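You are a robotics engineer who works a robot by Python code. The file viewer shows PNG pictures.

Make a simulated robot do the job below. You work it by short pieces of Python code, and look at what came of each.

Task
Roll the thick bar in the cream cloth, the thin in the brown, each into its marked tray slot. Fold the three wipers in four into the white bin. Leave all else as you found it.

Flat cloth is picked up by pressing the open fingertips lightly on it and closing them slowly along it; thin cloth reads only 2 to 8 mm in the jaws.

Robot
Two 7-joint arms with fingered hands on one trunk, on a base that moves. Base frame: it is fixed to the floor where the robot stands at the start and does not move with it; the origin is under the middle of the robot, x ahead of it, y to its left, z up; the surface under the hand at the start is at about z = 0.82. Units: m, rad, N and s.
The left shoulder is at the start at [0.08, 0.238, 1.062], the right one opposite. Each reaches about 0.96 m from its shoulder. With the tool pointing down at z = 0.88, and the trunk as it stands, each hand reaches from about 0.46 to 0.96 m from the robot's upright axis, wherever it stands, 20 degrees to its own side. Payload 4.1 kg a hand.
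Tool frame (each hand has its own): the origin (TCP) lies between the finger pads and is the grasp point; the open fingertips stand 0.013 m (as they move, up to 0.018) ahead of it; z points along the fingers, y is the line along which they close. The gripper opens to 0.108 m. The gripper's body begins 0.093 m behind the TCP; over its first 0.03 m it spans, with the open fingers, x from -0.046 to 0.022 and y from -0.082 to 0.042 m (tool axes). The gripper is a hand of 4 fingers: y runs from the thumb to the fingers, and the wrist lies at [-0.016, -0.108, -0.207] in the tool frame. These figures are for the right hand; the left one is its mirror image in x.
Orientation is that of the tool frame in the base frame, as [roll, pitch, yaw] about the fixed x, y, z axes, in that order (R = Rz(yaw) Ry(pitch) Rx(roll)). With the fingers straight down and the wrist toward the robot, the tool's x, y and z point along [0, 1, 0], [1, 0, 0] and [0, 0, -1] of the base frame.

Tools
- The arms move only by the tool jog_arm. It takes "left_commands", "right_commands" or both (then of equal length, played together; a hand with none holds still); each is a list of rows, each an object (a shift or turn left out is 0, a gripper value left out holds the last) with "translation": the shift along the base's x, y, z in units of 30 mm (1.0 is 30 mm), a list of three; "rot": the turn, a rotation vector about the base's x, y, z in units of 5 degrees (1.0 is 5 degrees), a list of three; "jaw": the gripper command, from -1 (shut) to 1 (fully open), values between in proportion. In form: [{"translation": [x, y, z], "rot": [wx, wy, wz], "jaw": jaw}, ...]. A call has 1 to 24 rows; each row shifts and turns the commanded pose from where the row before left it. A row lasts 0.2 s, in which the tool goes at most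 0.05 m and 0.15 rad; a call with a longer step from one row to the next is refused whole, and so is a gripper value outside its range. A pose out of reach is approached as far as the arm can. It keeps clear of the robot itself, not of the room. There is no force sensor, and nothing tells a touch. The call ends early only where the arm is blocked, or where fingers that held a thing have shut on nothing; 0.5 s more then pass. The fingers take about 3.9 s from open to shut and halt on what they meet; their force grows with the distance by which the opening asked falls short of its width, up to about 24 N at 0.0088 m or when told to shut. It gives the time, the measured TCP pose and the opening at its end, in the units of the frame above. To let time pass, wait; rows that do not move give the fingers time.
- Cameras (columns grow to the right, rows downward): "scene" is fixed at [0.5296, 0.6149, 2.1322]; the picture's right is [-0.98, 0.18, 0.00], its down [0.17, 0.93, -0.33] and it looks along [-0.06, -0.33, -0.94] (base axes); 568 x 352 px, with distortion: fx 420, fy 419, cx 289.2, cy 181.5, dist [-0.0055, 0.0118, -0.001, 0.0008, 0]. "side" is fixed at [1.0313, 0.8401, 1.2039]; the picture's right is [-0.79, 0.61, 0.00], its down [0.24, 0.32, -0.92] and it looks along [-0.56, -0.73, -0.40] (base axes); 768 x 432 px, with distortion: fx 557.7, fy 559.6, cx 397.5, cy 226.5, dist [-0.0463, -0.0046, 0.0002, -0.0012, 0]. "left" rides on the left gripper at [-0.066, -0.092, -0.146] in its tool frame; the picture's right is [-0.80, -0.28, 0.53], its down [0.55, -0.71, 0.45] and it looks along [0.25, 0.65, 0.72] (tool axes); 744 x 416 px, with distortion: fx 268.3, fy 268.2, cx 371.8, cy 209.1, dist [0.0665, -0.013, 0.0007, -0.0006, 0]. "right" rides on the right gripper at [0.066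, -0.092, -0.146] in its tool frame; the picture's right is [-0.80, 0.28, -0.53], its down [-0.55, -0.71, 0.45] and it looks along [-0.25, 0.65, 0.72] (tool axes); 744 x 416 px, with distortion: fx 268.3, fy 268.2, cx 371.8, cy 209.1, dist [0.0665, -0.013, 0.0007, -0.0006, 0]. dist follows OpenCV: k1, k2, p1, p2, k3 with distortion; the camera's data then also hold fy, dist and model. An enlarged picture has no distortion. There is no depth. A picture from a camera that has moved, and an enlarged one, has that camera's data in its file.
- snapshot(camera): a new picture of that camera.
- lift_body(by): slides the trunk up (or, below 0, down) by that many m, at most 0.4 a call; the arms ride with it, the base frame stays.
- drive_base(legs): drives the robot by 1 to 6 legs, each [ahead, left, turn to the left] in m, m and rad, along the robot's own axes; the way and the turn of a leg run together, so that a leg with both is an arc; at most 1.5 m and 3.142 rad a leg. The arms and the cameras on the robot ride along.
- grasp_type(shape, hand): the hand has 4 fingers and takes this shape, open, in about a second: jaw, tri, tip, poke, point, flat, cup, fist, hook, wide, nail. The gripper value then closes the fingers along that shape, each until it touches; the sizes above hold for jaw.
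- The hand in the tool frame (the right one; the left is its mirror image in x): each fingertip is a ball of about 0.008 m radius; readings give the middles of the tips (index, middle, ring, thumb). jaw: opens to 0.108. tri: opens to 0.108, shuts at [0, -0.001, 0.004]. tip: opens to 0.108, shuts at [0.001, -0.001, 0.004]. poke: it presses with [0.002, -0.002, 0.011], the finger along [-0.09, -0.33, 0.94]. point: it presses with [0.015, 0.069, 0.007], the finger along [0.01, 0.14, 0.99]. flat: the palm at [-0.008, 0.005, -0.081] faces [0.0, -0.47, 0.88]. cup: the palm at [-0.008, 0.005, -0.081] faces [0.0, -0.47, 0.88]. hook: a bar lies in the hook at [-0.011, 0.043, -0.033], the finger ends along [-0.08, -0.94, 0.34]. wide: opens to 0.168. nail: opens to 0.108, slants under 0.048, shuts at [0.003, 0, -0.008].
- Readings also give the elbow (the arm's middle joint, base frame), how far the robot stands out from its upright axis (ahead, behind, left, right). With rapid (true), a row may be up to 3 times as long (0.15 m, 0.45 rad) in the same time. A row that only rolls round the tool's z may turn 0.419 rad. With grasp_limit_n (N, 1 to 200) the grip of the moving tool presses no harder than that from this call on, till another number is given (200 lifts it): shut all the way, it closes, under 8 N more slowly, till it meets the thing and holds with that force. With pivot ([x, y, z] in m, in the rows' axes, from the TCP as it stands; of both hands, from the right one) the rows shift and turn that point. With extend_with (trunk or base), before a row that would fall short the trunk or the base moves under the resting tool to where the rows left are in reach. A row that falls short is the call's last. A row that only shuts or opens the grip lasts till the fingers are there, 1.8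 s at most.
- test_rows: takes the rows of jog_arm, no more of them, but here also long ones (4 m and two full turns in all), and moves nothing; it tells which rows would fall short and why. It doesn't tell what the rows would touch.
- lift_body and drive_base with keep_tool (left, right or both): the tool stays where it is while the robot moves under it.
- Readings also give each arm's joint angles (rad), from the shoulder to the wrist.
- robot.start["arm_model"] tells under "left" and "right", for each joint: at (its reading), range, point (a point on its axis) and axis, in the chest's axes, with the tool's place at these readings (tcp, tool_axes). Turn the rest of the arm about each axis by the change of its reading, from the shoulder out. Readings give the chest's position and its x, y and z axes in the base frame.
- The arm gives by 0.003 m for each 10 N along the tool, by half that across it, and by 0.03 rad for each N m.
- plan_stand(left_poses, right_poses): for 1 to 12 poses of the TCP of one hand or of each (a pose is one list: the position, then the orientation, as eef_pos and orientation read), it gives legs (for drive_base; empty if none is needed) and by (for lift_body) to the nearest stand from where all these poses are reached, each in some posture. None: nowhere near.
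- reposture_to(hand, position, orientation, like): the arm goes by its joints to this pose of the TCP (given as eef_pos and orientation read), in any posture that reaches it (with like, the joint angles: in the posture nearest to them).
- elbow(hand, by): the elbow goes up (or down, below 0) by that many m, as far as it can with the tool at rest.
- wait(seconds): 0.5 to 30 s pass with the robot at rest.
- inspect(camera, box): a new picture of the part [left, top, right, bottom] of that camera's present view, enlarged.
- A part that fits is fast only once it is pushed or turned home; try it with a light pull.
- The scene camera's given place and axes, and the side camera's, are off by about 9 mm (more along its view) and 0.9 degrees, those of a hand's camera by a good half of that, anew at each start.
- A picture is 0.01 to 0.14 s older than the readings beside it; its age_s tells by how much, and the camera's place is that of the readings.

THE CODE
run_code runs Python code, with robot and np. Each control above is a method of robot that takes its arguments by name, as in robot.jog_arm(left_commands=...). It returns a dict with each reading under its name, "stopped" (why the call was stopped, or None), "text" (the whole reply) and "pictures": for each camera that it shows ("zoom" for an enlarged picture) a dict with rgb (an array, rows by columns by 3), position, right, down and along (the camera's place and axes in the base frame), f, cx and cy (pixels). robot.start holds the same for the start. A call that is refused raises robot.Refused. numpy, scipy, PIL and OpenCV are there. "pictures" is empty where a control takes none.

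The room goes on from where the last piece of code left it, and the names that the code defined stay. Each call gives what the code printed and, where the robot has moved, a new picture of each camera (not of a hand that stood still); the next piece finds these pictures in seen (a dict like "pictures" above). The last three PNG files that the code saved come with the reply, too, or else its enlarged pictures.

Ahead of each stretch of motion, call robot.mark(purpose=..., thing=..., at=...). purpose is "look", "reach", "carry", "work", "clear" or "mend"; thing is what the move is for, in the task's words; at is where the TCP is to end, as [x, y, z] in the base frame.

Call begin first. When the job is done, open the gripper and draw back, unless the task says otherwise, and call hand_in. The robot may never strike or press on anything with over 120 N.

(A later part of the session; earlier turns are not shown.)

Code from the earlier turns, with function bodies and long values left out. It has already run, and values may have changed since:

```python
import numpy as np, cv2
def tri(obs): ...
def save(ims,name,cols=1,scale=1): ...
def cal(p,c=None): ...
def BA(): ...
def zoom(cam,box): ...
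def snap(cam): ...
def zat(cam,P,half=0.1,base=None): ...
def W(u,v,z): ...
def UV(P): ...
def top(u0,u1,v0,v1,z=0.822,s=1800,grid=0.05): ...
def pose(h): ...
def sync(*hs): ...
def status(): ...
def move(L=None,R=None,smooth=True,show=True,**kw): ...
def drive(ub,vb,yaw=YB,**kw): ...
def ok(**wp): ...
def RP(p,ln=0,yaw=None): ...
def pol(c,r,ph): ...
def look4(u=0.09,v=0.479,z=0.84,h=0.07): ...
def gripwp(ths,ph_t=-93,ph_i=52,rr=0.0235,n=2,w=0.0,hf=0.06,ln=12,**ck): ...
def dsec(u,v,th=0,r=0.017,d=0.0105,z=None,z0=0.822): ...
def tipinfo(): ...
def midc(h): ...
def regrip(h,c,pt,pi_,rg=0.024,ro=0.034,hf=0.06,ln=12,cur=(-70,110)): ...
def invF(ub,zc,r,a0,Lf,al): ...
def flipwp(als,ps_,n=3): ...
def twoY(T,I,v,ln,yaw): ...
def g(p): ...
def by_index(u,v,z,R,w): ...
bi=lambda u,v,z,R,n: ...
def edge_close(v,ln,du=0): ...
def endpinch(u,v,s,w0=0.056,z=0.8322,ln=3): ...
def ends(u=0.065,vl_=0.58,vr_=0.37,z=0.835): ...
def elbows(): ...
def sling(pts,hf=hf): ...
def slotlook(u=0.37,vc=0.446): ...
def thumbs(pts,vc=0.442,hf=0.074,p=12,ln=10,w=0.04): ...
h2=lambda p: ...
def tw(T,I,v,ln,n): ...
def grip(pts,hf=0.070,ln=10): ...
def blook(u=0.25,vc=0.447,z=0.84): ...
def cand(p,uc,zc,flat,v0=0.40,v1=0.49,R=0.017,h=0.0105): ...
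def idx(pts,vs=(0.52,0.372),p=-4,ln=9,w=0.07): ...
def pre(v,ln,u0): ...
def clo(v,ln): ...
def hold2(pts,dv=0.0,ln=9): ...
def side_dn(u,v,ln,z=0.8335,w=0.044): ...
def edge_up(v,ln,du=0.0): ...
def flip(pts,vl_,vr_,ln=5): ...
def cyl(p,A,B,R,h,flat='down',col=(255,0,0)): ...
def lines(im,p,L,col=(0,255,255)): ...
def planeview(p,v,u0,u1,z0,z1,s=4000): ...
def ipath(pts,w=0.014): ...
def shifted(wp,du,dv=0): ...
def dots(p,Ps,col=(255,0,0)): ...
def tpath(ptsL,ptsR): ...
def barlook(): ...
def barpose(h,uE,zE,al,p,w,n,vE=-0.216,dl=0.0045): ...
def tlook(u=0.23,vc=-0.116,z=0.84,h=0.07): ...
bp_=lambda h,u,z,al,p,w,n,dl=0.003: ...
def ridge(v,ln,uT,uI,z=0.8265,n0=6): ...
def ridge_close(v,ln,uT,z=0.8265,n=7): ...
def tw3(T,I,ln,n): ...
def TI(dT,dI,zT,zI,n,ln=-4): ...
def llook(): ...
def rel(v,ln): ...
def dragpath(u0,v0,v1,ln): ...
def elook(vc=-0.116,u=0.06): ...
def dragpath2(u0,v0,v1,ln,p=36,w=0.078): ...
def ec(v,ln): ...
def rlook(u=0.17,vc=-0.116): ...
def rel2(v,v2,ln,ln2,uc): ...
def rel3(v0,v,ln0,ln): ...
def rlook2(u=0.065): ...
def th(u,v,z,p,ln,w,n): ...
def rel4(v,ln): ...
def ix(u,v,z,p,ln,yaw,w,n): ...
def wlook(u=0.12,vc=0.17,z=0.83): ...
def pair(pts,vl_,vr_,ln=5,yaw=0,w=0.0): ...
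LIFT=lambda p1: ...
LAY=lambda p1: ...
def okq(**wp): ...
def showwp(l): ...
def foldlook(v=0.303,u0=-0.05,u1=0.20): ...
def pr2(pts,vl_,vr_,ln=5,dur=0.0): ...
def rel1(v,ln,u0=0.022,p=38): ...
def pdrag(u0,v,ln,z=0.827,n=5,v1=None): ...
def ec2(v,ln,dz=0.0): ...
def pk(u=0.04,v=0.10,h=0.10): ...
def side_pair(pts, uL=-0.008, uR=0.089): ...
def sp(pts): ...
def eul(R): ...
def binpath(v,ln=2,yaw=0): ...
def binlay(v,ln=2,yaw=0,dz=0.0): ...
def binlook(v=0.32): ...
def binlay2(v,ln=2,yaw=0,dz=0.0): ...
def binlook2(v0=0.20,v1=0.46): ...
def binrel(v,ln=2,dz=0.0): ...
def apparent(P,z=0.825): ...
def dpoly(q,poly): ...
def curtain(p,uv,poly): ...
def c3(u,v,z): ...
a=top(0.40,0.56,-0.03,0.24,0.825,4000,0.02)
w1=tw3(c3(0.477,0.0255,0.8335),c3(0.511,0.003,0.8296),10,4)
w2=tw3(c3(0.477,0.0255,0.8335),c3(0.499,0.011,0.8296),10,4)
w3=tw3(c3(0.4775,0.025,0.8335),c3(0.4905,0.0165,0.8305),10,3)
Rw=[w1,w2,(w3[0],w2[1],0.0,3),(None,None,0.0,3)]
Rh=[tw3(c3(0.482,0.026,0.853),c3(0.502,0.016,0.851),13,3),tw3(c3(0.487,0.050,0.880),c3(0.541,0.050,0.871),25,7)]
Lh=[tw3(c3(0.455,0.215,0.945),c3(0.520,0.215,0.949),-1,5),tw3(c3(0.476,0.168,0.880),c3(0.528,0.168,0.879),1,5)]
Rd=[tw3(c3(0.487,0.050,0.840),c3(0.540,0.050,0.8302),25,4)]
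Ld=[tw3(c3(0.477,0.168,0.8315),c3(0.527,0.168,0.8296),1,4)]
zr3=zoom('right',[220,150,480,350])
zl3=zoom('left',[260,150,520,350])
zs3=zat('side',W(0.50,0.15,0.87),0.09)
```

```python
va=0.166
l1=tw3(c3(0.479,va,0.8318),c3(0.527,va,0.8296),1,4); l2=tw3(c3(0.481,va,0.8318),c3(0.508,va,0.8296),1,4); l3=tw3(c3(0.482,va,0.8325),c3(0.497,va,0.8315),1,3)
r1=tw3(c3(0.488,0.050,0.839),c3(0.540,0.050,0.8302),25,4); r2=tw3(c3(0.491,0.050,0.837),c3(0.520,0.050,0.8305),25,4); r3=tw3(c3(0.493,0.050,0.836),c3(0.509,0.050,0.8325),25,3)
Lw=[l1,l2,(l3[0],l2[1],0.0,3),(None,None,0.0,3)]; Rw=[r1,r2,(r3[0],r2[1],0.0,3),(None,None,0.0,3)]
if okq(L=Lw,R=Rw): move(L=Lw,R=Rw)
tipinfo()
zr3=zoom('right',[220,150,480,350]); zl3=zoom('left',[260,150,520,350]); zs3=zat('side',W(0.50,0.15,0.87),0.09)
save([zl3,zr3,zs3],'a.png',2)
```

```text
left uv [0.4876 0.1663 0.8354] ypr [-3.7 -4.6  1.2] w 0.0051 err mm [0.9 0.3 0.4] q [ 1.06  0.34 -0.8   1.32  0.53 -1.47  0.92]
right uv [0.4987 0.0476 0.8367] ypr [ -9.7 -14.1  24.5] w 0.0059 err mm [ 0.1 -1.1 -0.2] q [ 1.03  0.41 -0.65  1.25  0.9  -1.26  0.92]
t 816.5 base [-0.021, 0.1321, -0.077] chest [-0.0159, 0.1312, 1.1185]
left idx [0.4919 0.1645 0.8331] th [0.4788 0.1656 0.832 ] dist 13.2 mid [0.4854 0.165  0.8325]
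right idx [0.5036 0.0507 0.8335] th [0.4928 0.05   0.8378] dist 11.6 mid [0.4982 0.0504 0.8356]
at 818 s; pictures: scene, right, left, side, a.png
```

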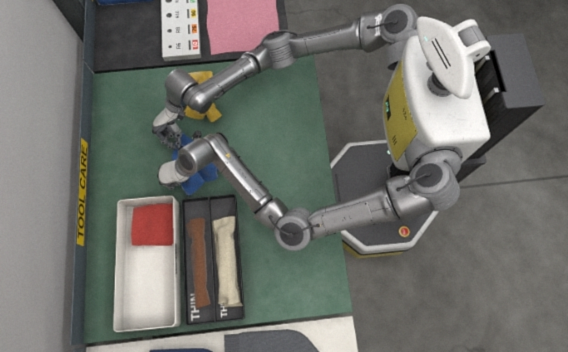

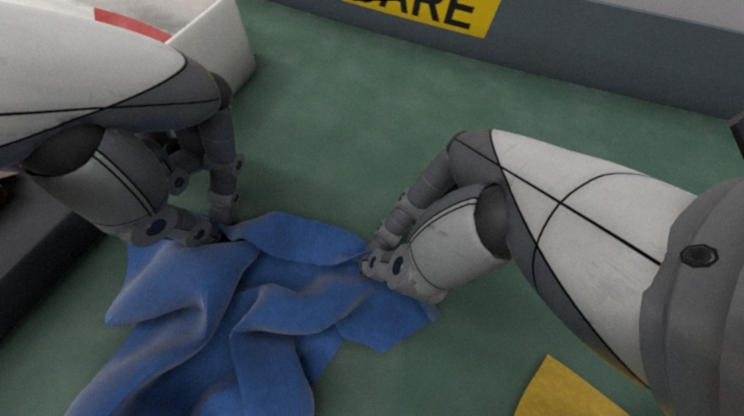

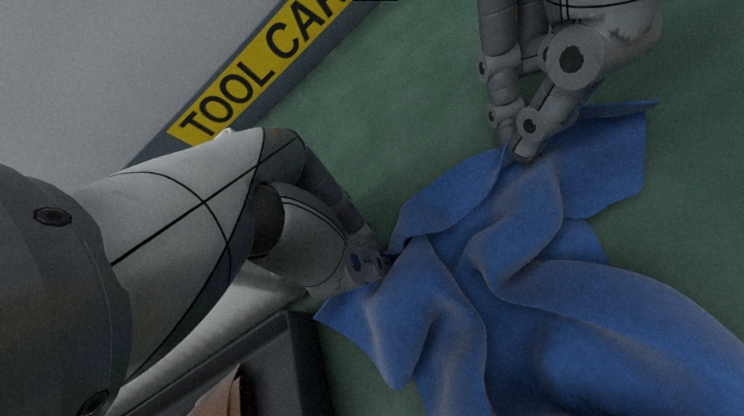

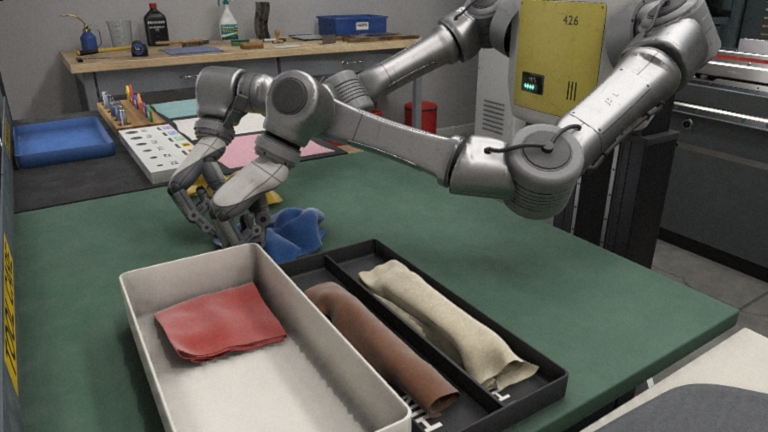

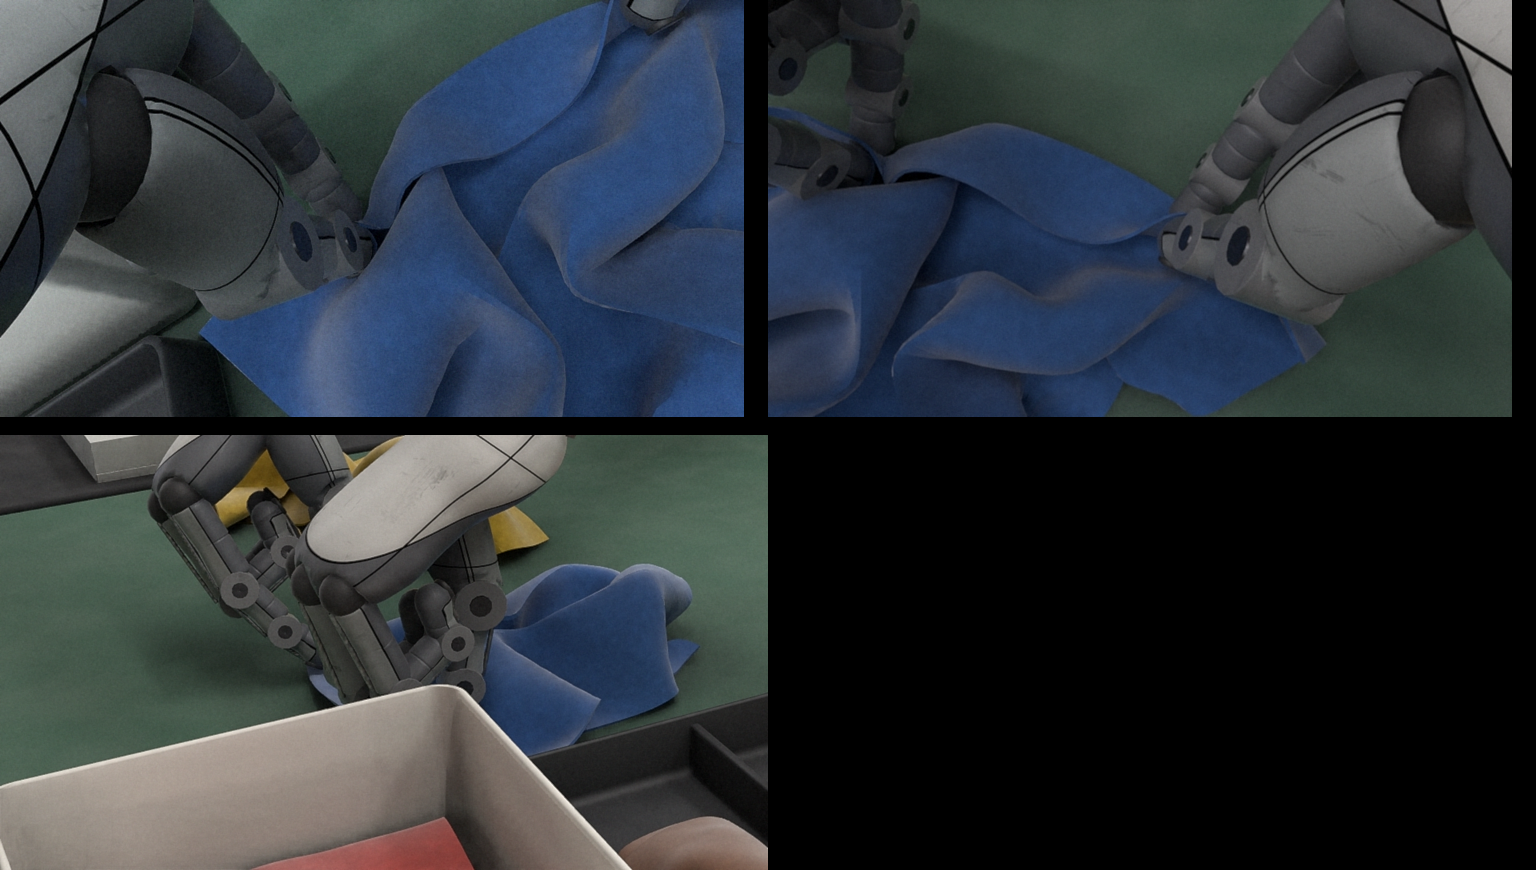

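```python
Lw=[(W(0.482,0.163,0.875),RP(-2,0),0.0,3),(W(0.45,0.160,0.98),RP(8,-8),0.0,5),(W(0.40,0.160,1.085),RP(18,-13),0.0,5)]
Rw=[(W(0.490,0.043,0.877),RP(-10,23),0.0,3),(W(0.452,0.036,0.98),RP(5,18),0.0,5),(W(0.40,0.032,1.085),RP(18,14),0.0,5)]
if okq(L=Lw,R=Rw):
    robot.mark(purpose='carry',thing='blue wiper',at=[float(x) for x in W(-0.04,0.16,1.07)])
    move(L=Lw,R=Rw)
tipinfo(); elbows()
z1=zat('side',W(0.40,0.10,0.96),0.2); z2=zat('scene',W(0.40,0.10,0.96),0.16)
save([z1,z2],'a.png',2)
```

```text
left uv [0.4002 0.1595 1.0856] ypr [ -7.8  18.3 -12.2] w 0.0018 err mm [ 0.2 -0.5  0.6] q [ 1.09  0.5  -0.57  2.    0.47 -1.72  1.12]
right uv [0.3994 0.032  1.0859] ypr [ 0.6 18.2 13.4] w 0.0022 err mm [-0.6  0.1  0.9] q [ 1.1   0.64 -0.63  2.04  0.59 -1.61  1.19]
t 823.5 base [-0.0211, 0.1321, -0.077] chest [-0.0161, 0.1314, 1.1191]
left idx [0.4045 0.1563 1.0858] th [0.392  0.1578 1.0795] dist 14.1 mid [0.3982 0.157  1.0827]
right idx [0.4043 0.0353 1.085 ] th [0.394  0.0342 1.0823] dist 10.7 mid [0.3992 0.0348 1.0836]
left elbow [0.1406 0.4444 1.003 ]
right elbow [ 0.1247 -0.2763  1.027 ]
at 825 s; pictures: scene, right, left, side, a.png
```

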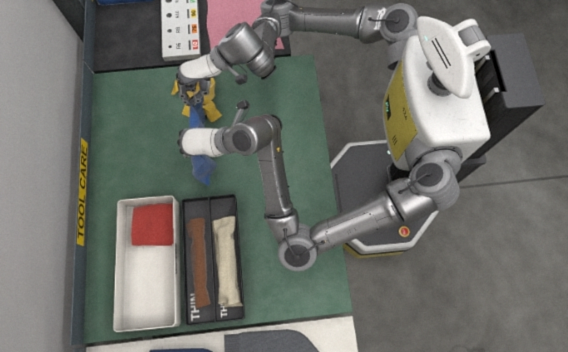

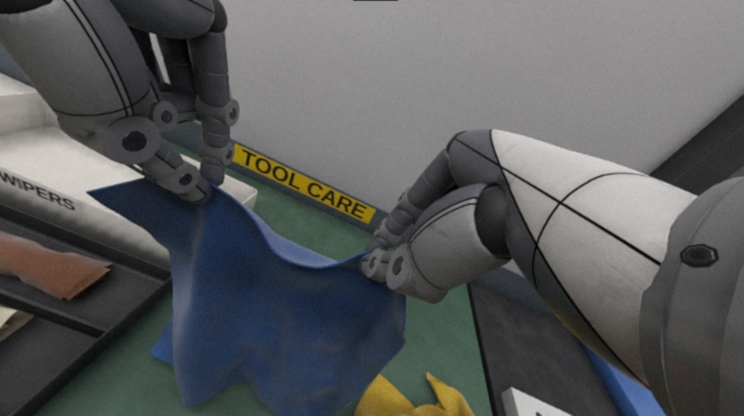

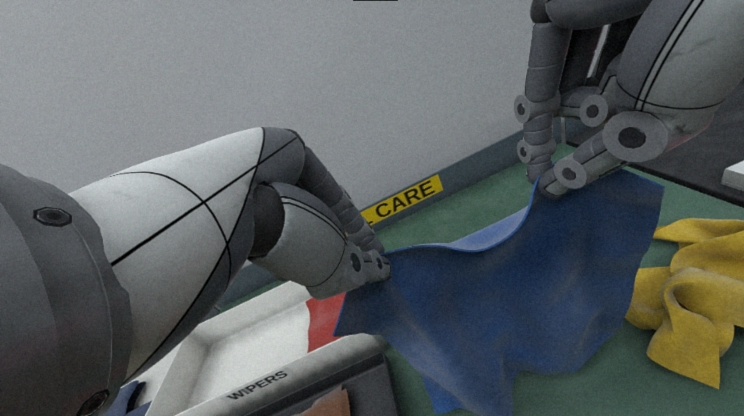

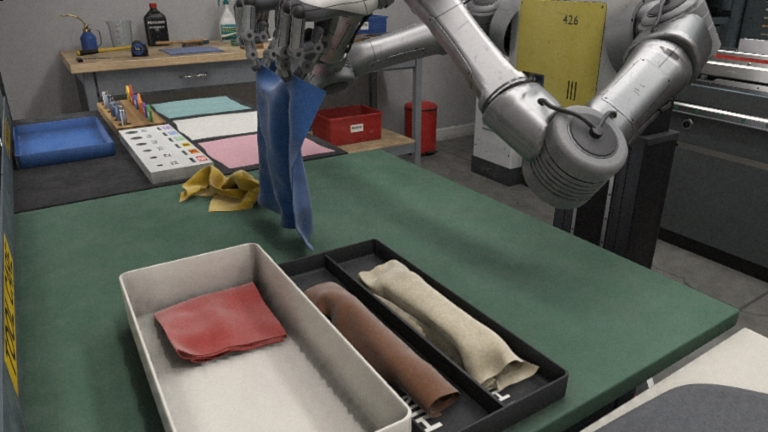

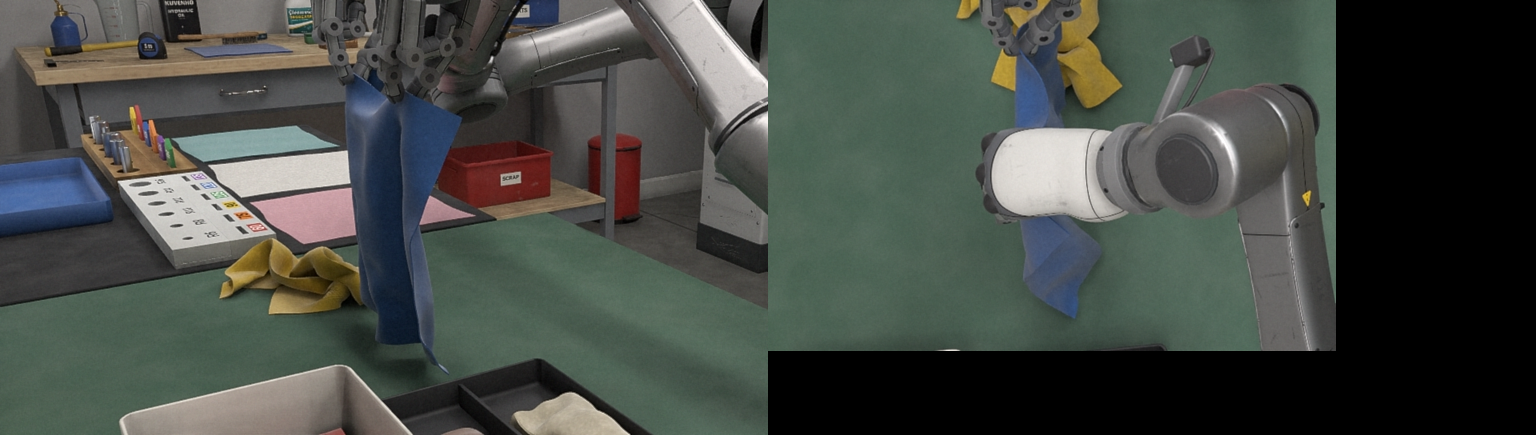

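```python
P,e=tri([(cal(z1),(447,372)),(cal(z2),(307,318))]); print(np.round(UV(P),3),np.round(e,4))
pl=snap('left'); pr=snap('right')
for nm,pr_ in [('A',[(z1,(461,117)),(pr,(87,193)),(pl,(334,336))]),('B',[(pl,(663,187)),(z2,(1030-768,0))])]:
    P,e=tri([(cal(p),uv) for p,uv in pr_]); print(nm,np.round(UV(P),3),np.round(e,4))
drive(-0.635,0.125)
status(); elbows()
```

```text
[0.4   0.201 0.844] [0.0038 0.0038]
A [0.369 0.199 1.069] [0.0008 0.0006 0.0007]
B [ 0.399 -0.039  1.036] [0.0006 0.0006]
base uv [-0.6385  0.1247  0.    ] -4.010704565915763
left uv [0.0606 0.1769 1.0853] ypr [ -7.5  18.3 -12.1] w 0.0018 err mm [0. 0. 0.] q [ 1.09  0.5  -0.57  2.    0.47 -1.72  1.12]
right uv [0.0606 0.0493 1.0849] ypr [ 1.  18.2 13.4] w 0.0022 err mm [0. 0. 0.] q [ 1.1   0.64 -0.63  2.04  0.59 -1.61  1.19]
t 829.0 base [-0.3587, 0.1671, -0.07] chest [-0.354, 0.1674, 1.1191]
left elbow [-0.2012  0.4606  1.003 ]
right elbow [-0.2131 -0.2608  1.026 ]
at 829 s; pictures: scene, right, left, side
```

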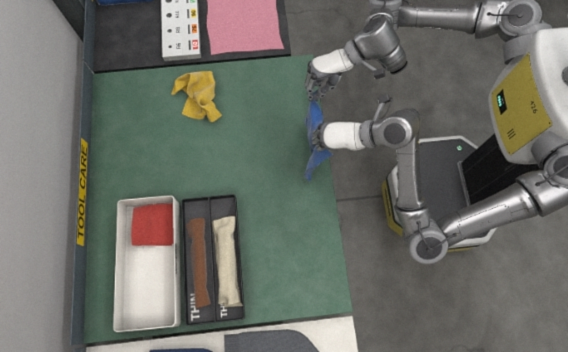

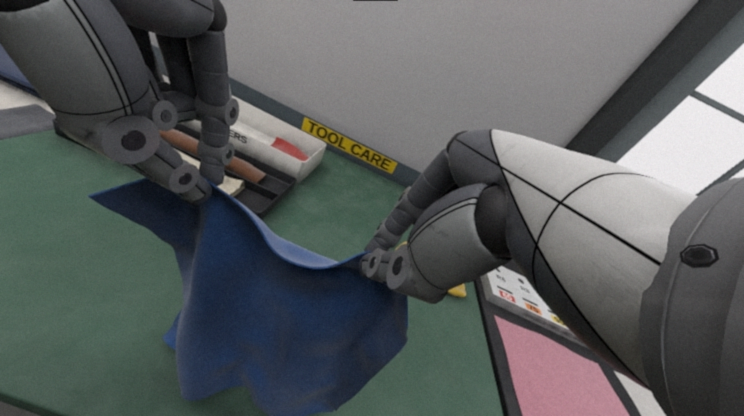

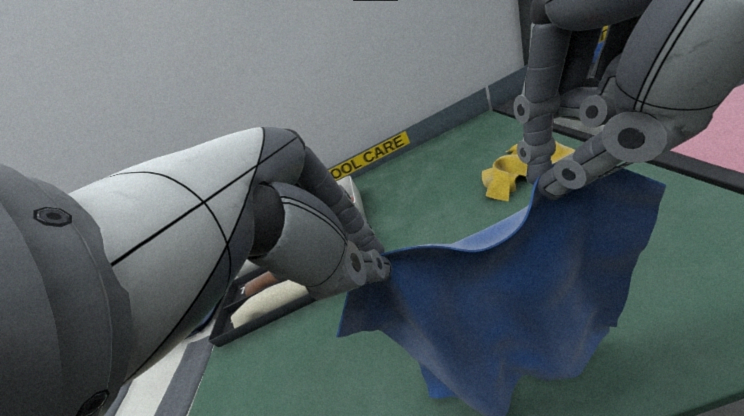

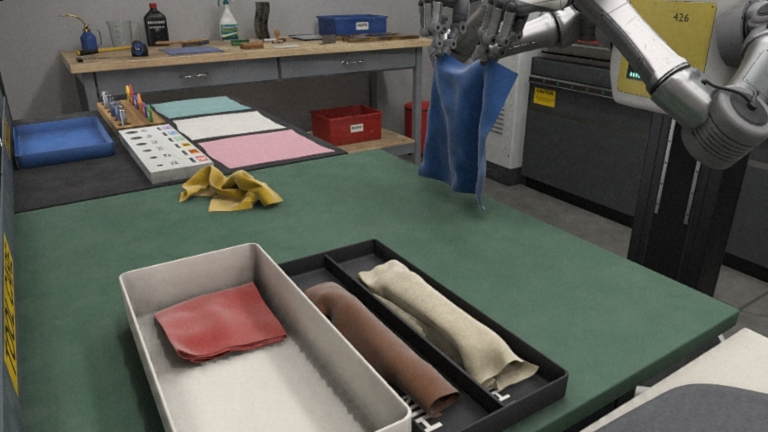

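```python
def pr3(pts,vl_,vr_,ln=13,dur=0.0):
    return dict(L=[(W(u,vl_,z),RP(p,-ln),0.0,n) for u,z,p,n in pts],R=[(W(u+dur,vr_,z),RP(p,ln),0.0,n) for u,z,p,n in pts])
vlb,vrb=0.190,0.053
pts=[(-0.042,1.080,22,5),(-0.04,1.038,22,3),(0.0,1.036,20,2),(0.07,1.017,17,3),(0.13,0.975,15,3),(0.168,0.945,15,2),(0.186,0.912,15,3)]
wp=pr3(pts,vlb,vrb)
if okq(**wp):
    robot.mark(purpose='work',thing='blue wiper',at=[float(x) for x in wp['L'][-1][0]])
    move(**wp)
tipinfo()
def fl(vc,v=None):
    a=top(-0.06,0.30,vc-0.20,vc+0.20,0.822,2000,0.05)
    z1=zat('side',W(0.10,vc,0.85),0.17)
    save([a,z1],'a.png',2); return z1
z1=fl(0.12)
```

```text
left uv [0.1863 0.1898 0.9119] ypr [ -7.5  15.5 -12.7] w 0.0018 err mm [ 0.3 -0.3 -0.1] q [ 0.96  0.42 -0.68  1.49  0.38 -1.18  0.98]
right uv [0.1858 0.0534 0.9122] ypr [-0.2 15.4 12.4] w 0.0022 err mm [-0.1  0.4  0.2] q [ 1.01  0.51 -0.8   1.51  0.44 -1.13  1.08]
t 837.3 base [-0.3586, 0.1671, -0.07] chest [-0.3537, 0.1675, 1.12]
left idx [0.1906 0.1865 0.9119] th [0.1778 0.1881 0.9062] dist 14.1 mid [0.1842 0.1873 0.909 ]
right idx [0.1907 0.0567 0.911 ] th [0.1803 0.0556 0.9088] dist 10.7 mid [0.1855 0.0562 0.9099]
at 837 s; pictures: scene, right, left, side, a.png
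```

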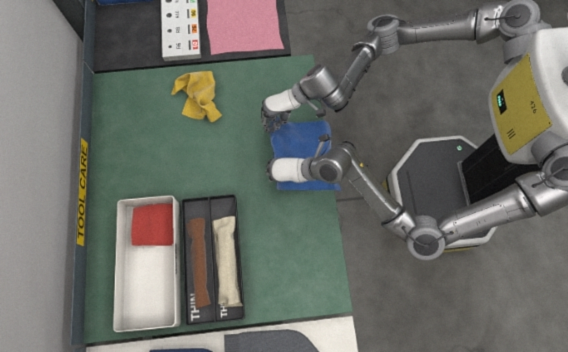

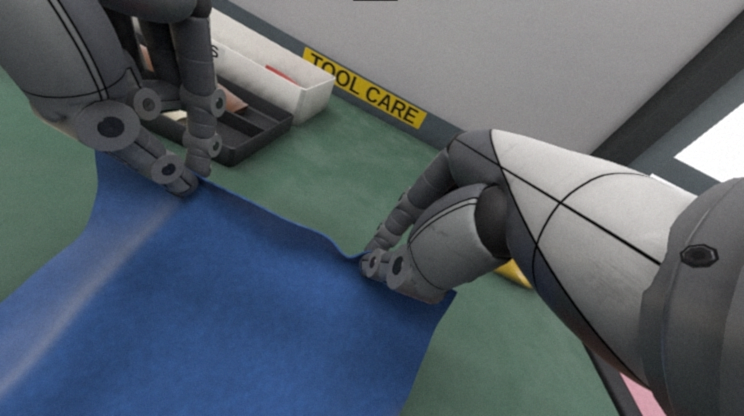

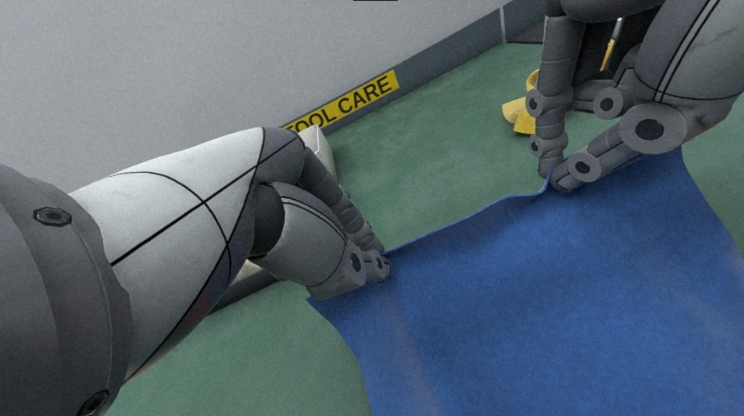

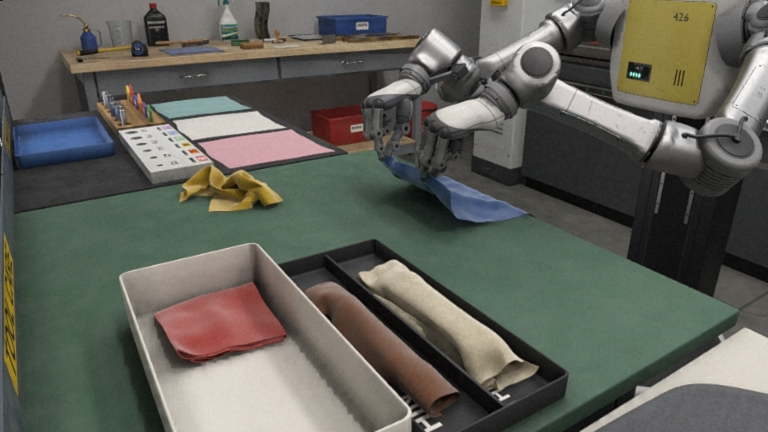

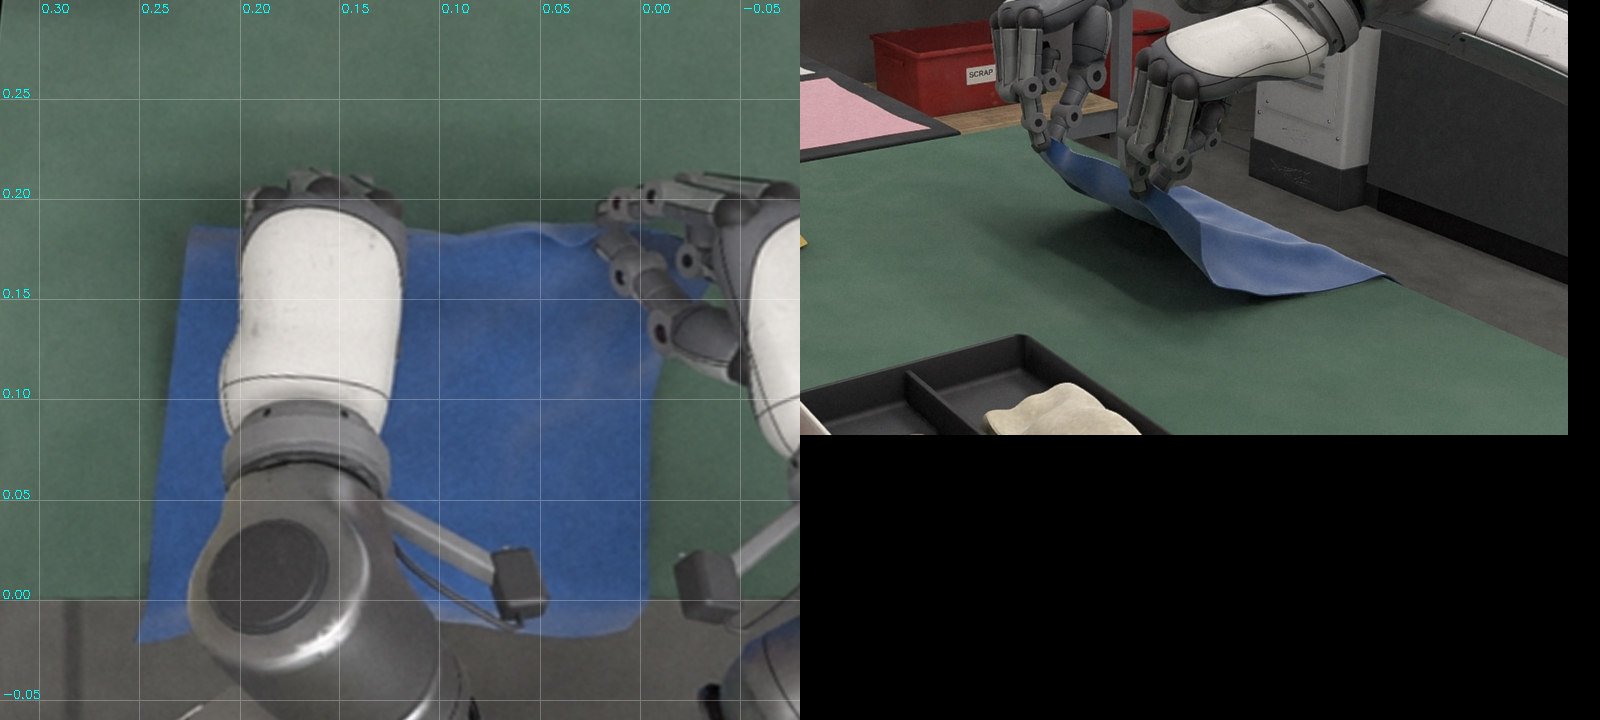

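```python
z1=zat('side',W(0.07,0.24,0.85),0.13)
pv=planeview(z1,0.247,-0.05,0.20,0.78,0.94,3800)
z2=zat('scene',W(0.0,0.12,0.82),0.11)
save([pv,z2],'a.png',2)
```

```text
at 837 s; pictures: a.png
```

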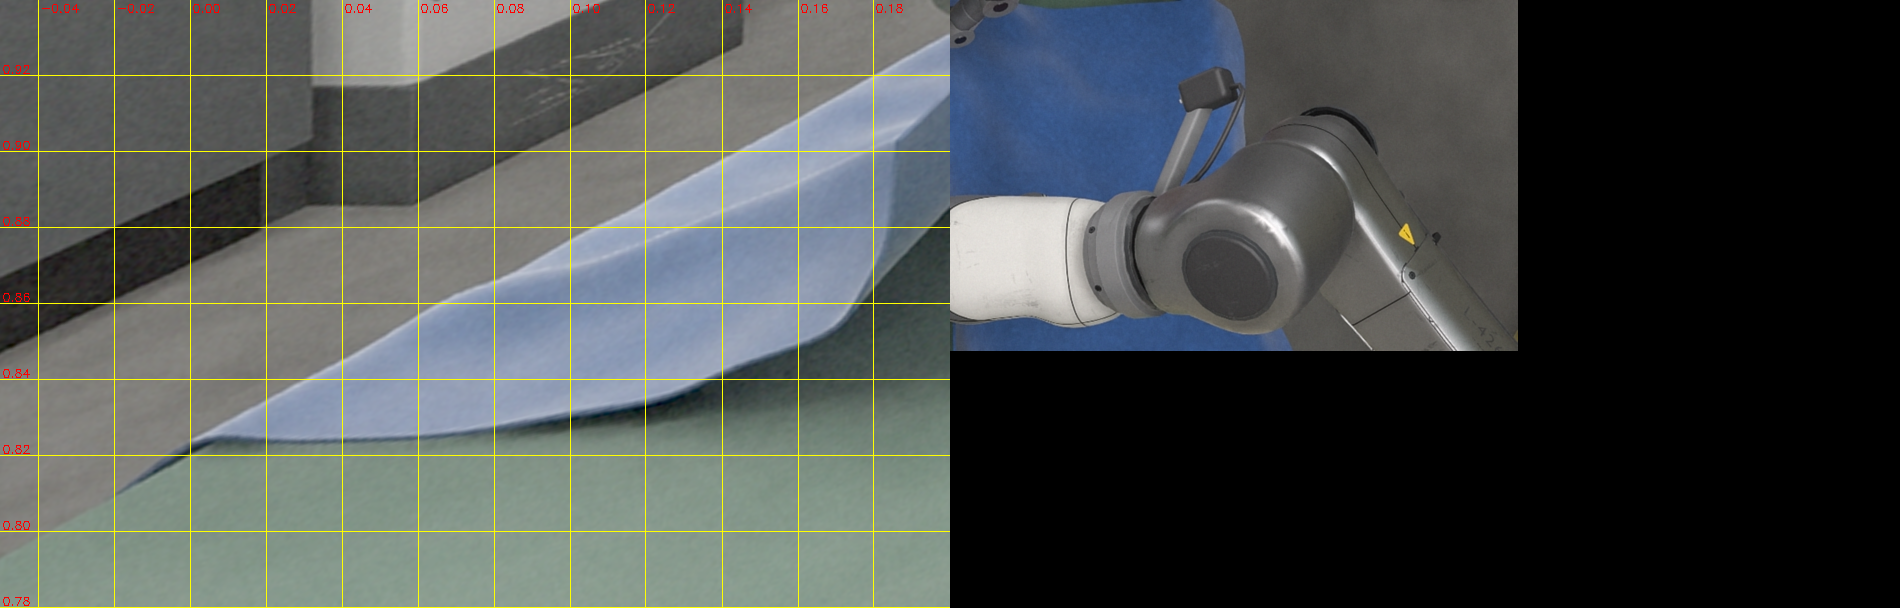

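```python
vlb,vrb=0.196,0.059
pts=[(0.158,0.900,16,2),(0.112,0.908,20,2),(0.056,0.900,29,3),(0.008,0.874,38,3),(-0.023,0.842,44,3)]
wp=pr3(pts,vlb,vrb)
if okq(**wp):
    robot.mark(purpose='work',thing='blue wiper',at=[float(x) for x in wp['L'][-1][0]])
    move(**wp)
tipinfo()
a=top(-0.10,0.20,-0.08,0.32,0.822,2000,0.05)
z1=zat('side',W(0.04,0.24,0.85),0.10)
pv=planeview(z1,0.247,-0.06,0.16,0.78,0.92,3800)
save([a,pv],'a.png',2)
```

```text
left uv [-0.0223  0.1971  0.8423] ypr [-12.9  44.8  -9.2] w 0.0018 err mm [0.8 1.1 0.3] q [ 0.3   0.47 -0.83  2.04 -0.64 -0.96  1.29]
right uv [-0.0231  0.0585  0.8421] ypr [ 5.3 44.6  9.2] w 0.0022 err mm [-0.1 -0.5  0.1] q [ 0.39  0.55 -0.94  2.04 -0.64 -1.03  1.43]
t 841.3 base [-0.3586, 0.1671, -0.07] chest [-0.3562, 0.1678, 1.1185]
left idx [-0.0186  0.1939  0.8444] th [-0.027   0.1955  0.8332] dist 14.1 mid [-0.0228  0.1947  0.8388]
right idx [-0.0182  0.0617  0.8434] th [-0.0265  0.0596  0.8359] dist 11.4 mid [-0.0224  0.0606  0.8396]
at 843 s; pictures: scene, right, left, side, a.png
```

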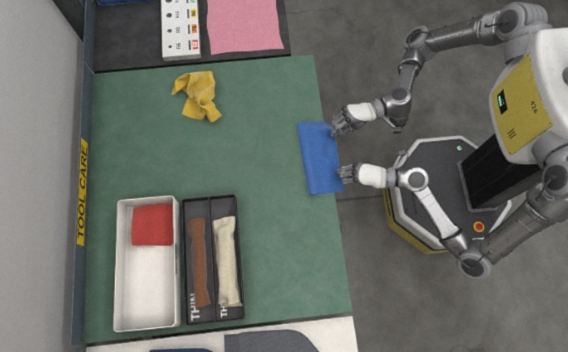

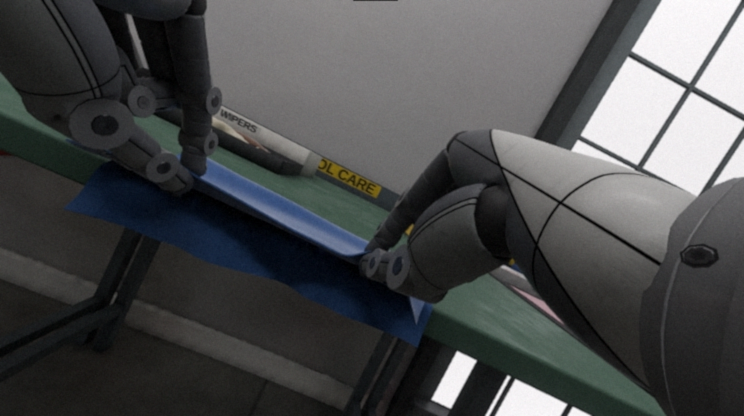

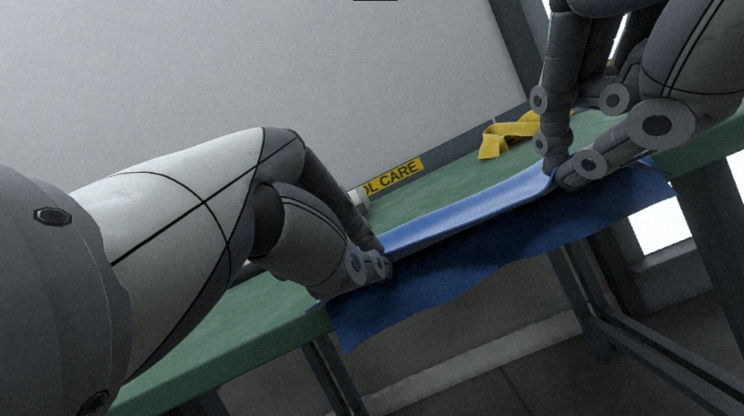

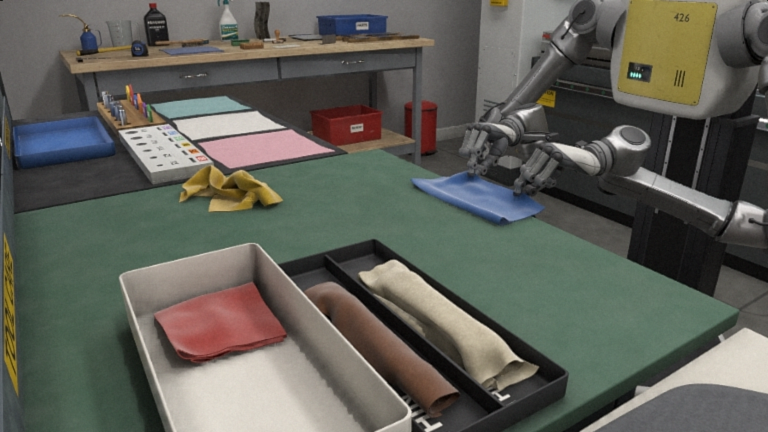

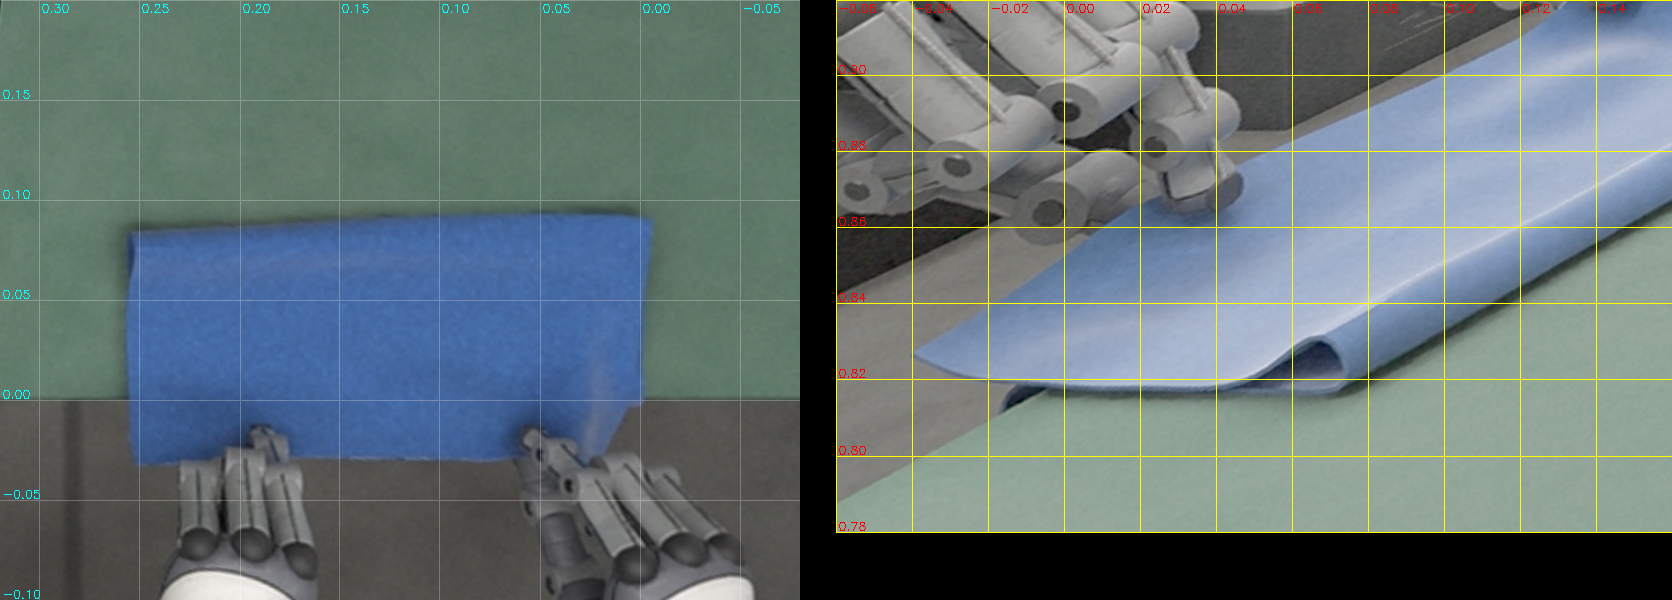

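```python
Rw=[ix(-0.010,0.060,0.848,44,12,0,0.018,4),ix(0.008,0.052,0.838,42,9,0,0.036,3),ix(0.009,0.048,0.827,40,8,0,0.048,2),ix(0.009,0.048,0.827,38,7,0,0.07,12),ix(0.019,0.048,0.827,38,7,0,0.07,3)]
P0,R0=pose('left')[:2] if False else (None,None)
Lw=[(None,None,0.0,8),ix(-0.010,0.198,0.848,44,-12,0,0.018,4),ix(0.004,0.225,0.842,41,-8,0,0.04,4),ix(0.007,0.236,0.836,39,-6,0,0.056,3),ix(0.007,0.236,0.827,38,-6,0,0.066,2),ix(0.024,0.236,0.827,38,-6,0,0.068,3)]
print(sum(w[3] for w in Rw),sum(w[3] for w in Lw))
wp=dict(L=Lw,R=Rw)
if okq(**wp):
    robot.mark(purpose='work',thing='blue wiper',at=[float(x) for x in wp['L'][-1][0]])
    move(**wp)
tipinfo()
def fl2(vc,ve):
    a=top(-0.10,0.20,vc-0.20,vc+0.20,0.822,2000,0.05)
    z1=zat('side',W(0.04,ve-0.01,0.85),0.10)
    pv=planeview(z1,ve,-0.06,0.16,0.78,0.92,3800)
    save([a,pv],'a.png',2)
fl2(0.12,0.254)
```

```text
24 24
left uv [-0.0117  0.2375  0.8055] ypr [-7.6 38.4 -4.7] w 0.0713 err mm [0.1 1.2 1.8] q [ 0.31  0.51 -0.82  2.01 -0.55 -1.04  1.24]
right uv [-0.0178  0.0471  0.8043] ypr [ 0.4 38.5  5.3] w 0.0757 err mm [-0.3 -0.4  1.3] q [ 0.41  0.53 -0.97  1.99 -0.58 -1.13  1.37]
t 849.6 base [-0.3586, 0.1671, -0.07] chest [-0.3568, 0.1679, 1.1189]
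left idx [0.0246 0.2366 0.8288] th [-0.0428  0.2422  0.7767] dist 85.4 mid [-0.0091  0.2394  0.8028]
right idx [0.0205 0.0475 0.8268] th [-0.0496  0.0422  0.775 ] dist 87.3 mid [-0.0146  0.0448  0.8009]
at 850 s; pictures: scene, right, left, side, a.png
```

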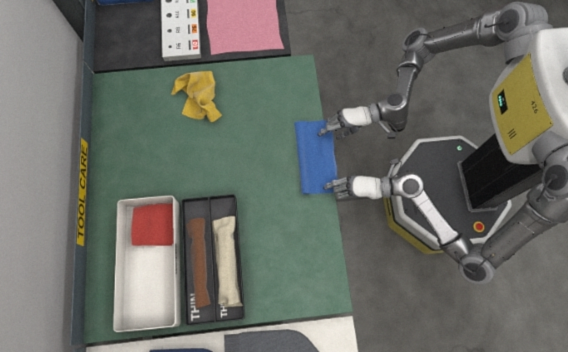

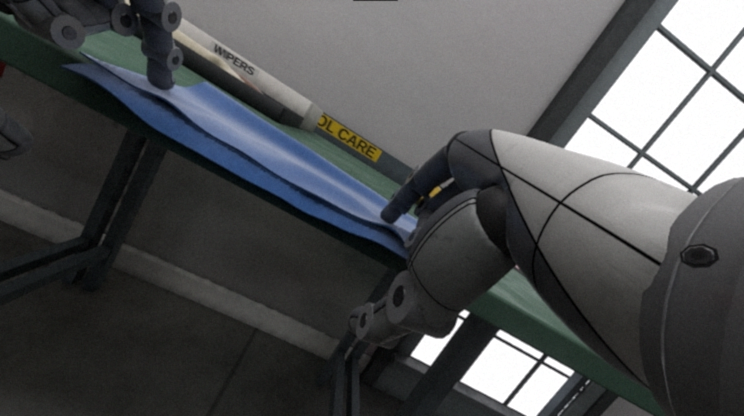

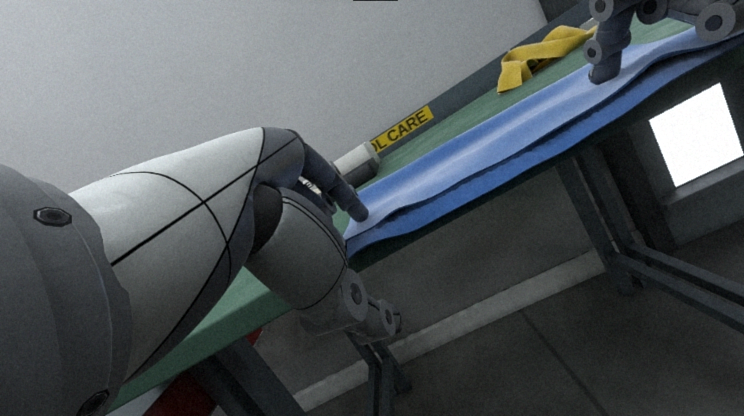

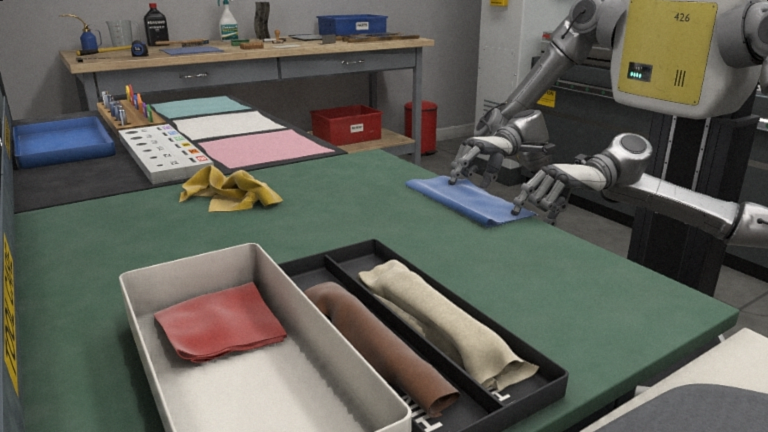

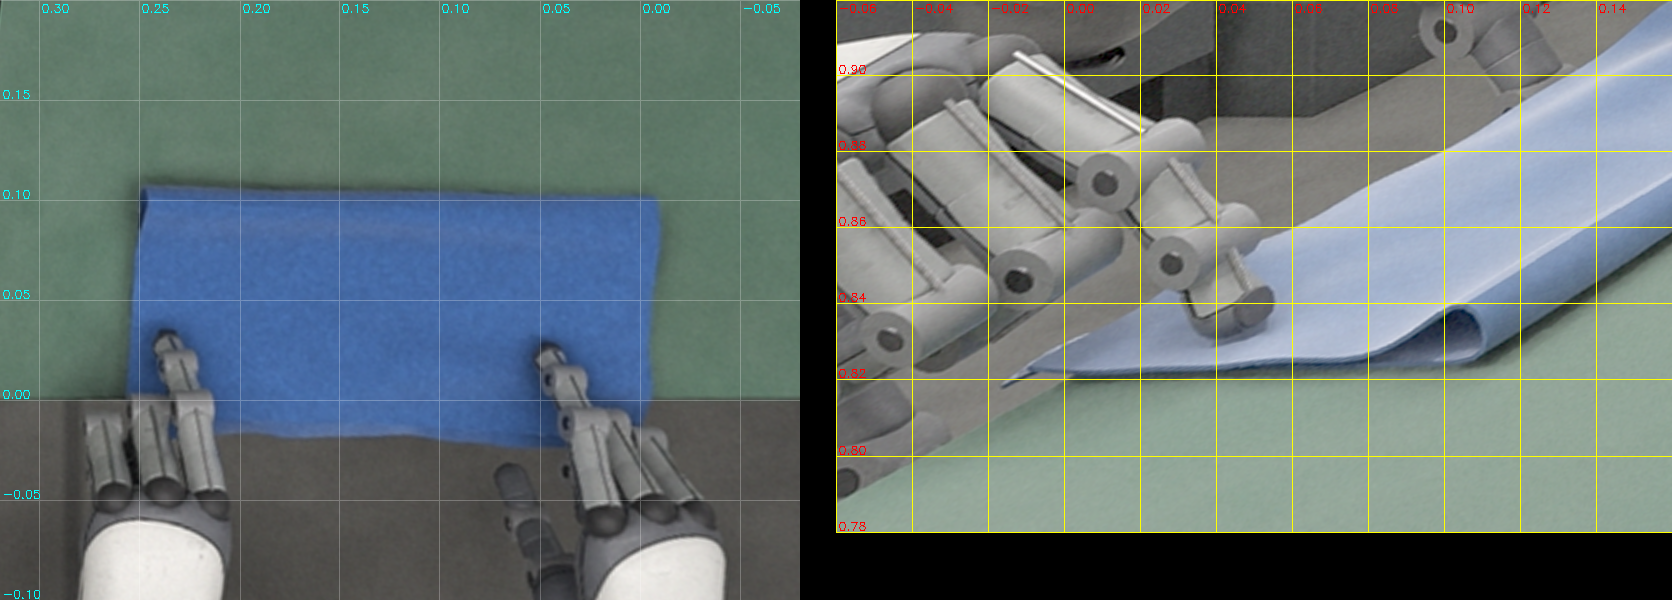

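```python
vn=0.2365; vf=0.229
Lw=[ix(0.016,vn,0.827,38,-6,0,0.068,2),ix(0.013,vn,0.834,42,-6,0,0.068,2),tw((-0.045,0.770),(0.000,0.833),vn,-6,3),tw((-0.026,0.781),(0.000,0.831),vn,-6,3),tw((-0.0145,0.801),(0.000,0.830),vn,-6,5),
    (W(-0.008,vn,0.8255),RP(57,-6),0.004,2),(W(-0.008,vn,0.829),RP(55,-6),0.0,1),(None,None,0.0,3)]
def Rloop(v0,vf,ul):
    return [ix(0.018,v0,0.875,31,6,0,0.062,4),ix(0.065,v0+0.05,0.895,18,7,0,0.048,4),ix(ul+0.015,vf-0.035,0.888,0,8,0,0.03,7),ix(ul+0.013,vf,0.858,-5,8,0,0.026,4)]
Rw=[(None,None,0.07,2)]+Rloop(0.05,vf,0.100)
wp=dict(L=Lw,R=Rw)
print(sum(w[3] for w in Rw),sum(w[3] for w in Lw))
if okq(**wp):
    robot.mark(purpose='reach',thing='blue wiper',at=[float(x) for x in Rw[-1][0]])
    move(**wp)
tipinfo(); elbows()
fl2(0.12,0.252)
```

```text
21 21
left uv [-0.0083  0.2377  0.8319] ypr [-8.9 55.4 -3.6] w 0.0 err mm [-0.2  1.2  2.9] q [ 0.21  0.46 -0.75  1.89 -1.02 -0.79  1.49]
right uv [0.0923 0.2282 0.8637] ypr [-4.6 -5.1  8.1] w 0.0264 err mm [ 0.3 -0.4  0.3] q [ 1.12  0.12 -0.82  1.33  0.5  -1.52  1.14]
t 855.1 base [-0.3586, 0.1671, -0.07] chest [-0.3559, 0.1687, 1.1188]
left idx [-0.0024  0.2345  0.8328] th [-0.011   0.2361  0.8204] dist 15.2 mid [-0.0067  0.2353  0.8266]
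right idx [0.1128 0.2295 0.8581] th [0.0719 0.228  0.8625] dist 41.2 mid [0.0924 0.2288 0.8603]
left elbow [-0.4611  0.5103  0.78  ]
right elbow [-0.206  -0.0669  0.967 ]
at 855 s; pictures: scene, right, left, side, a.png
```

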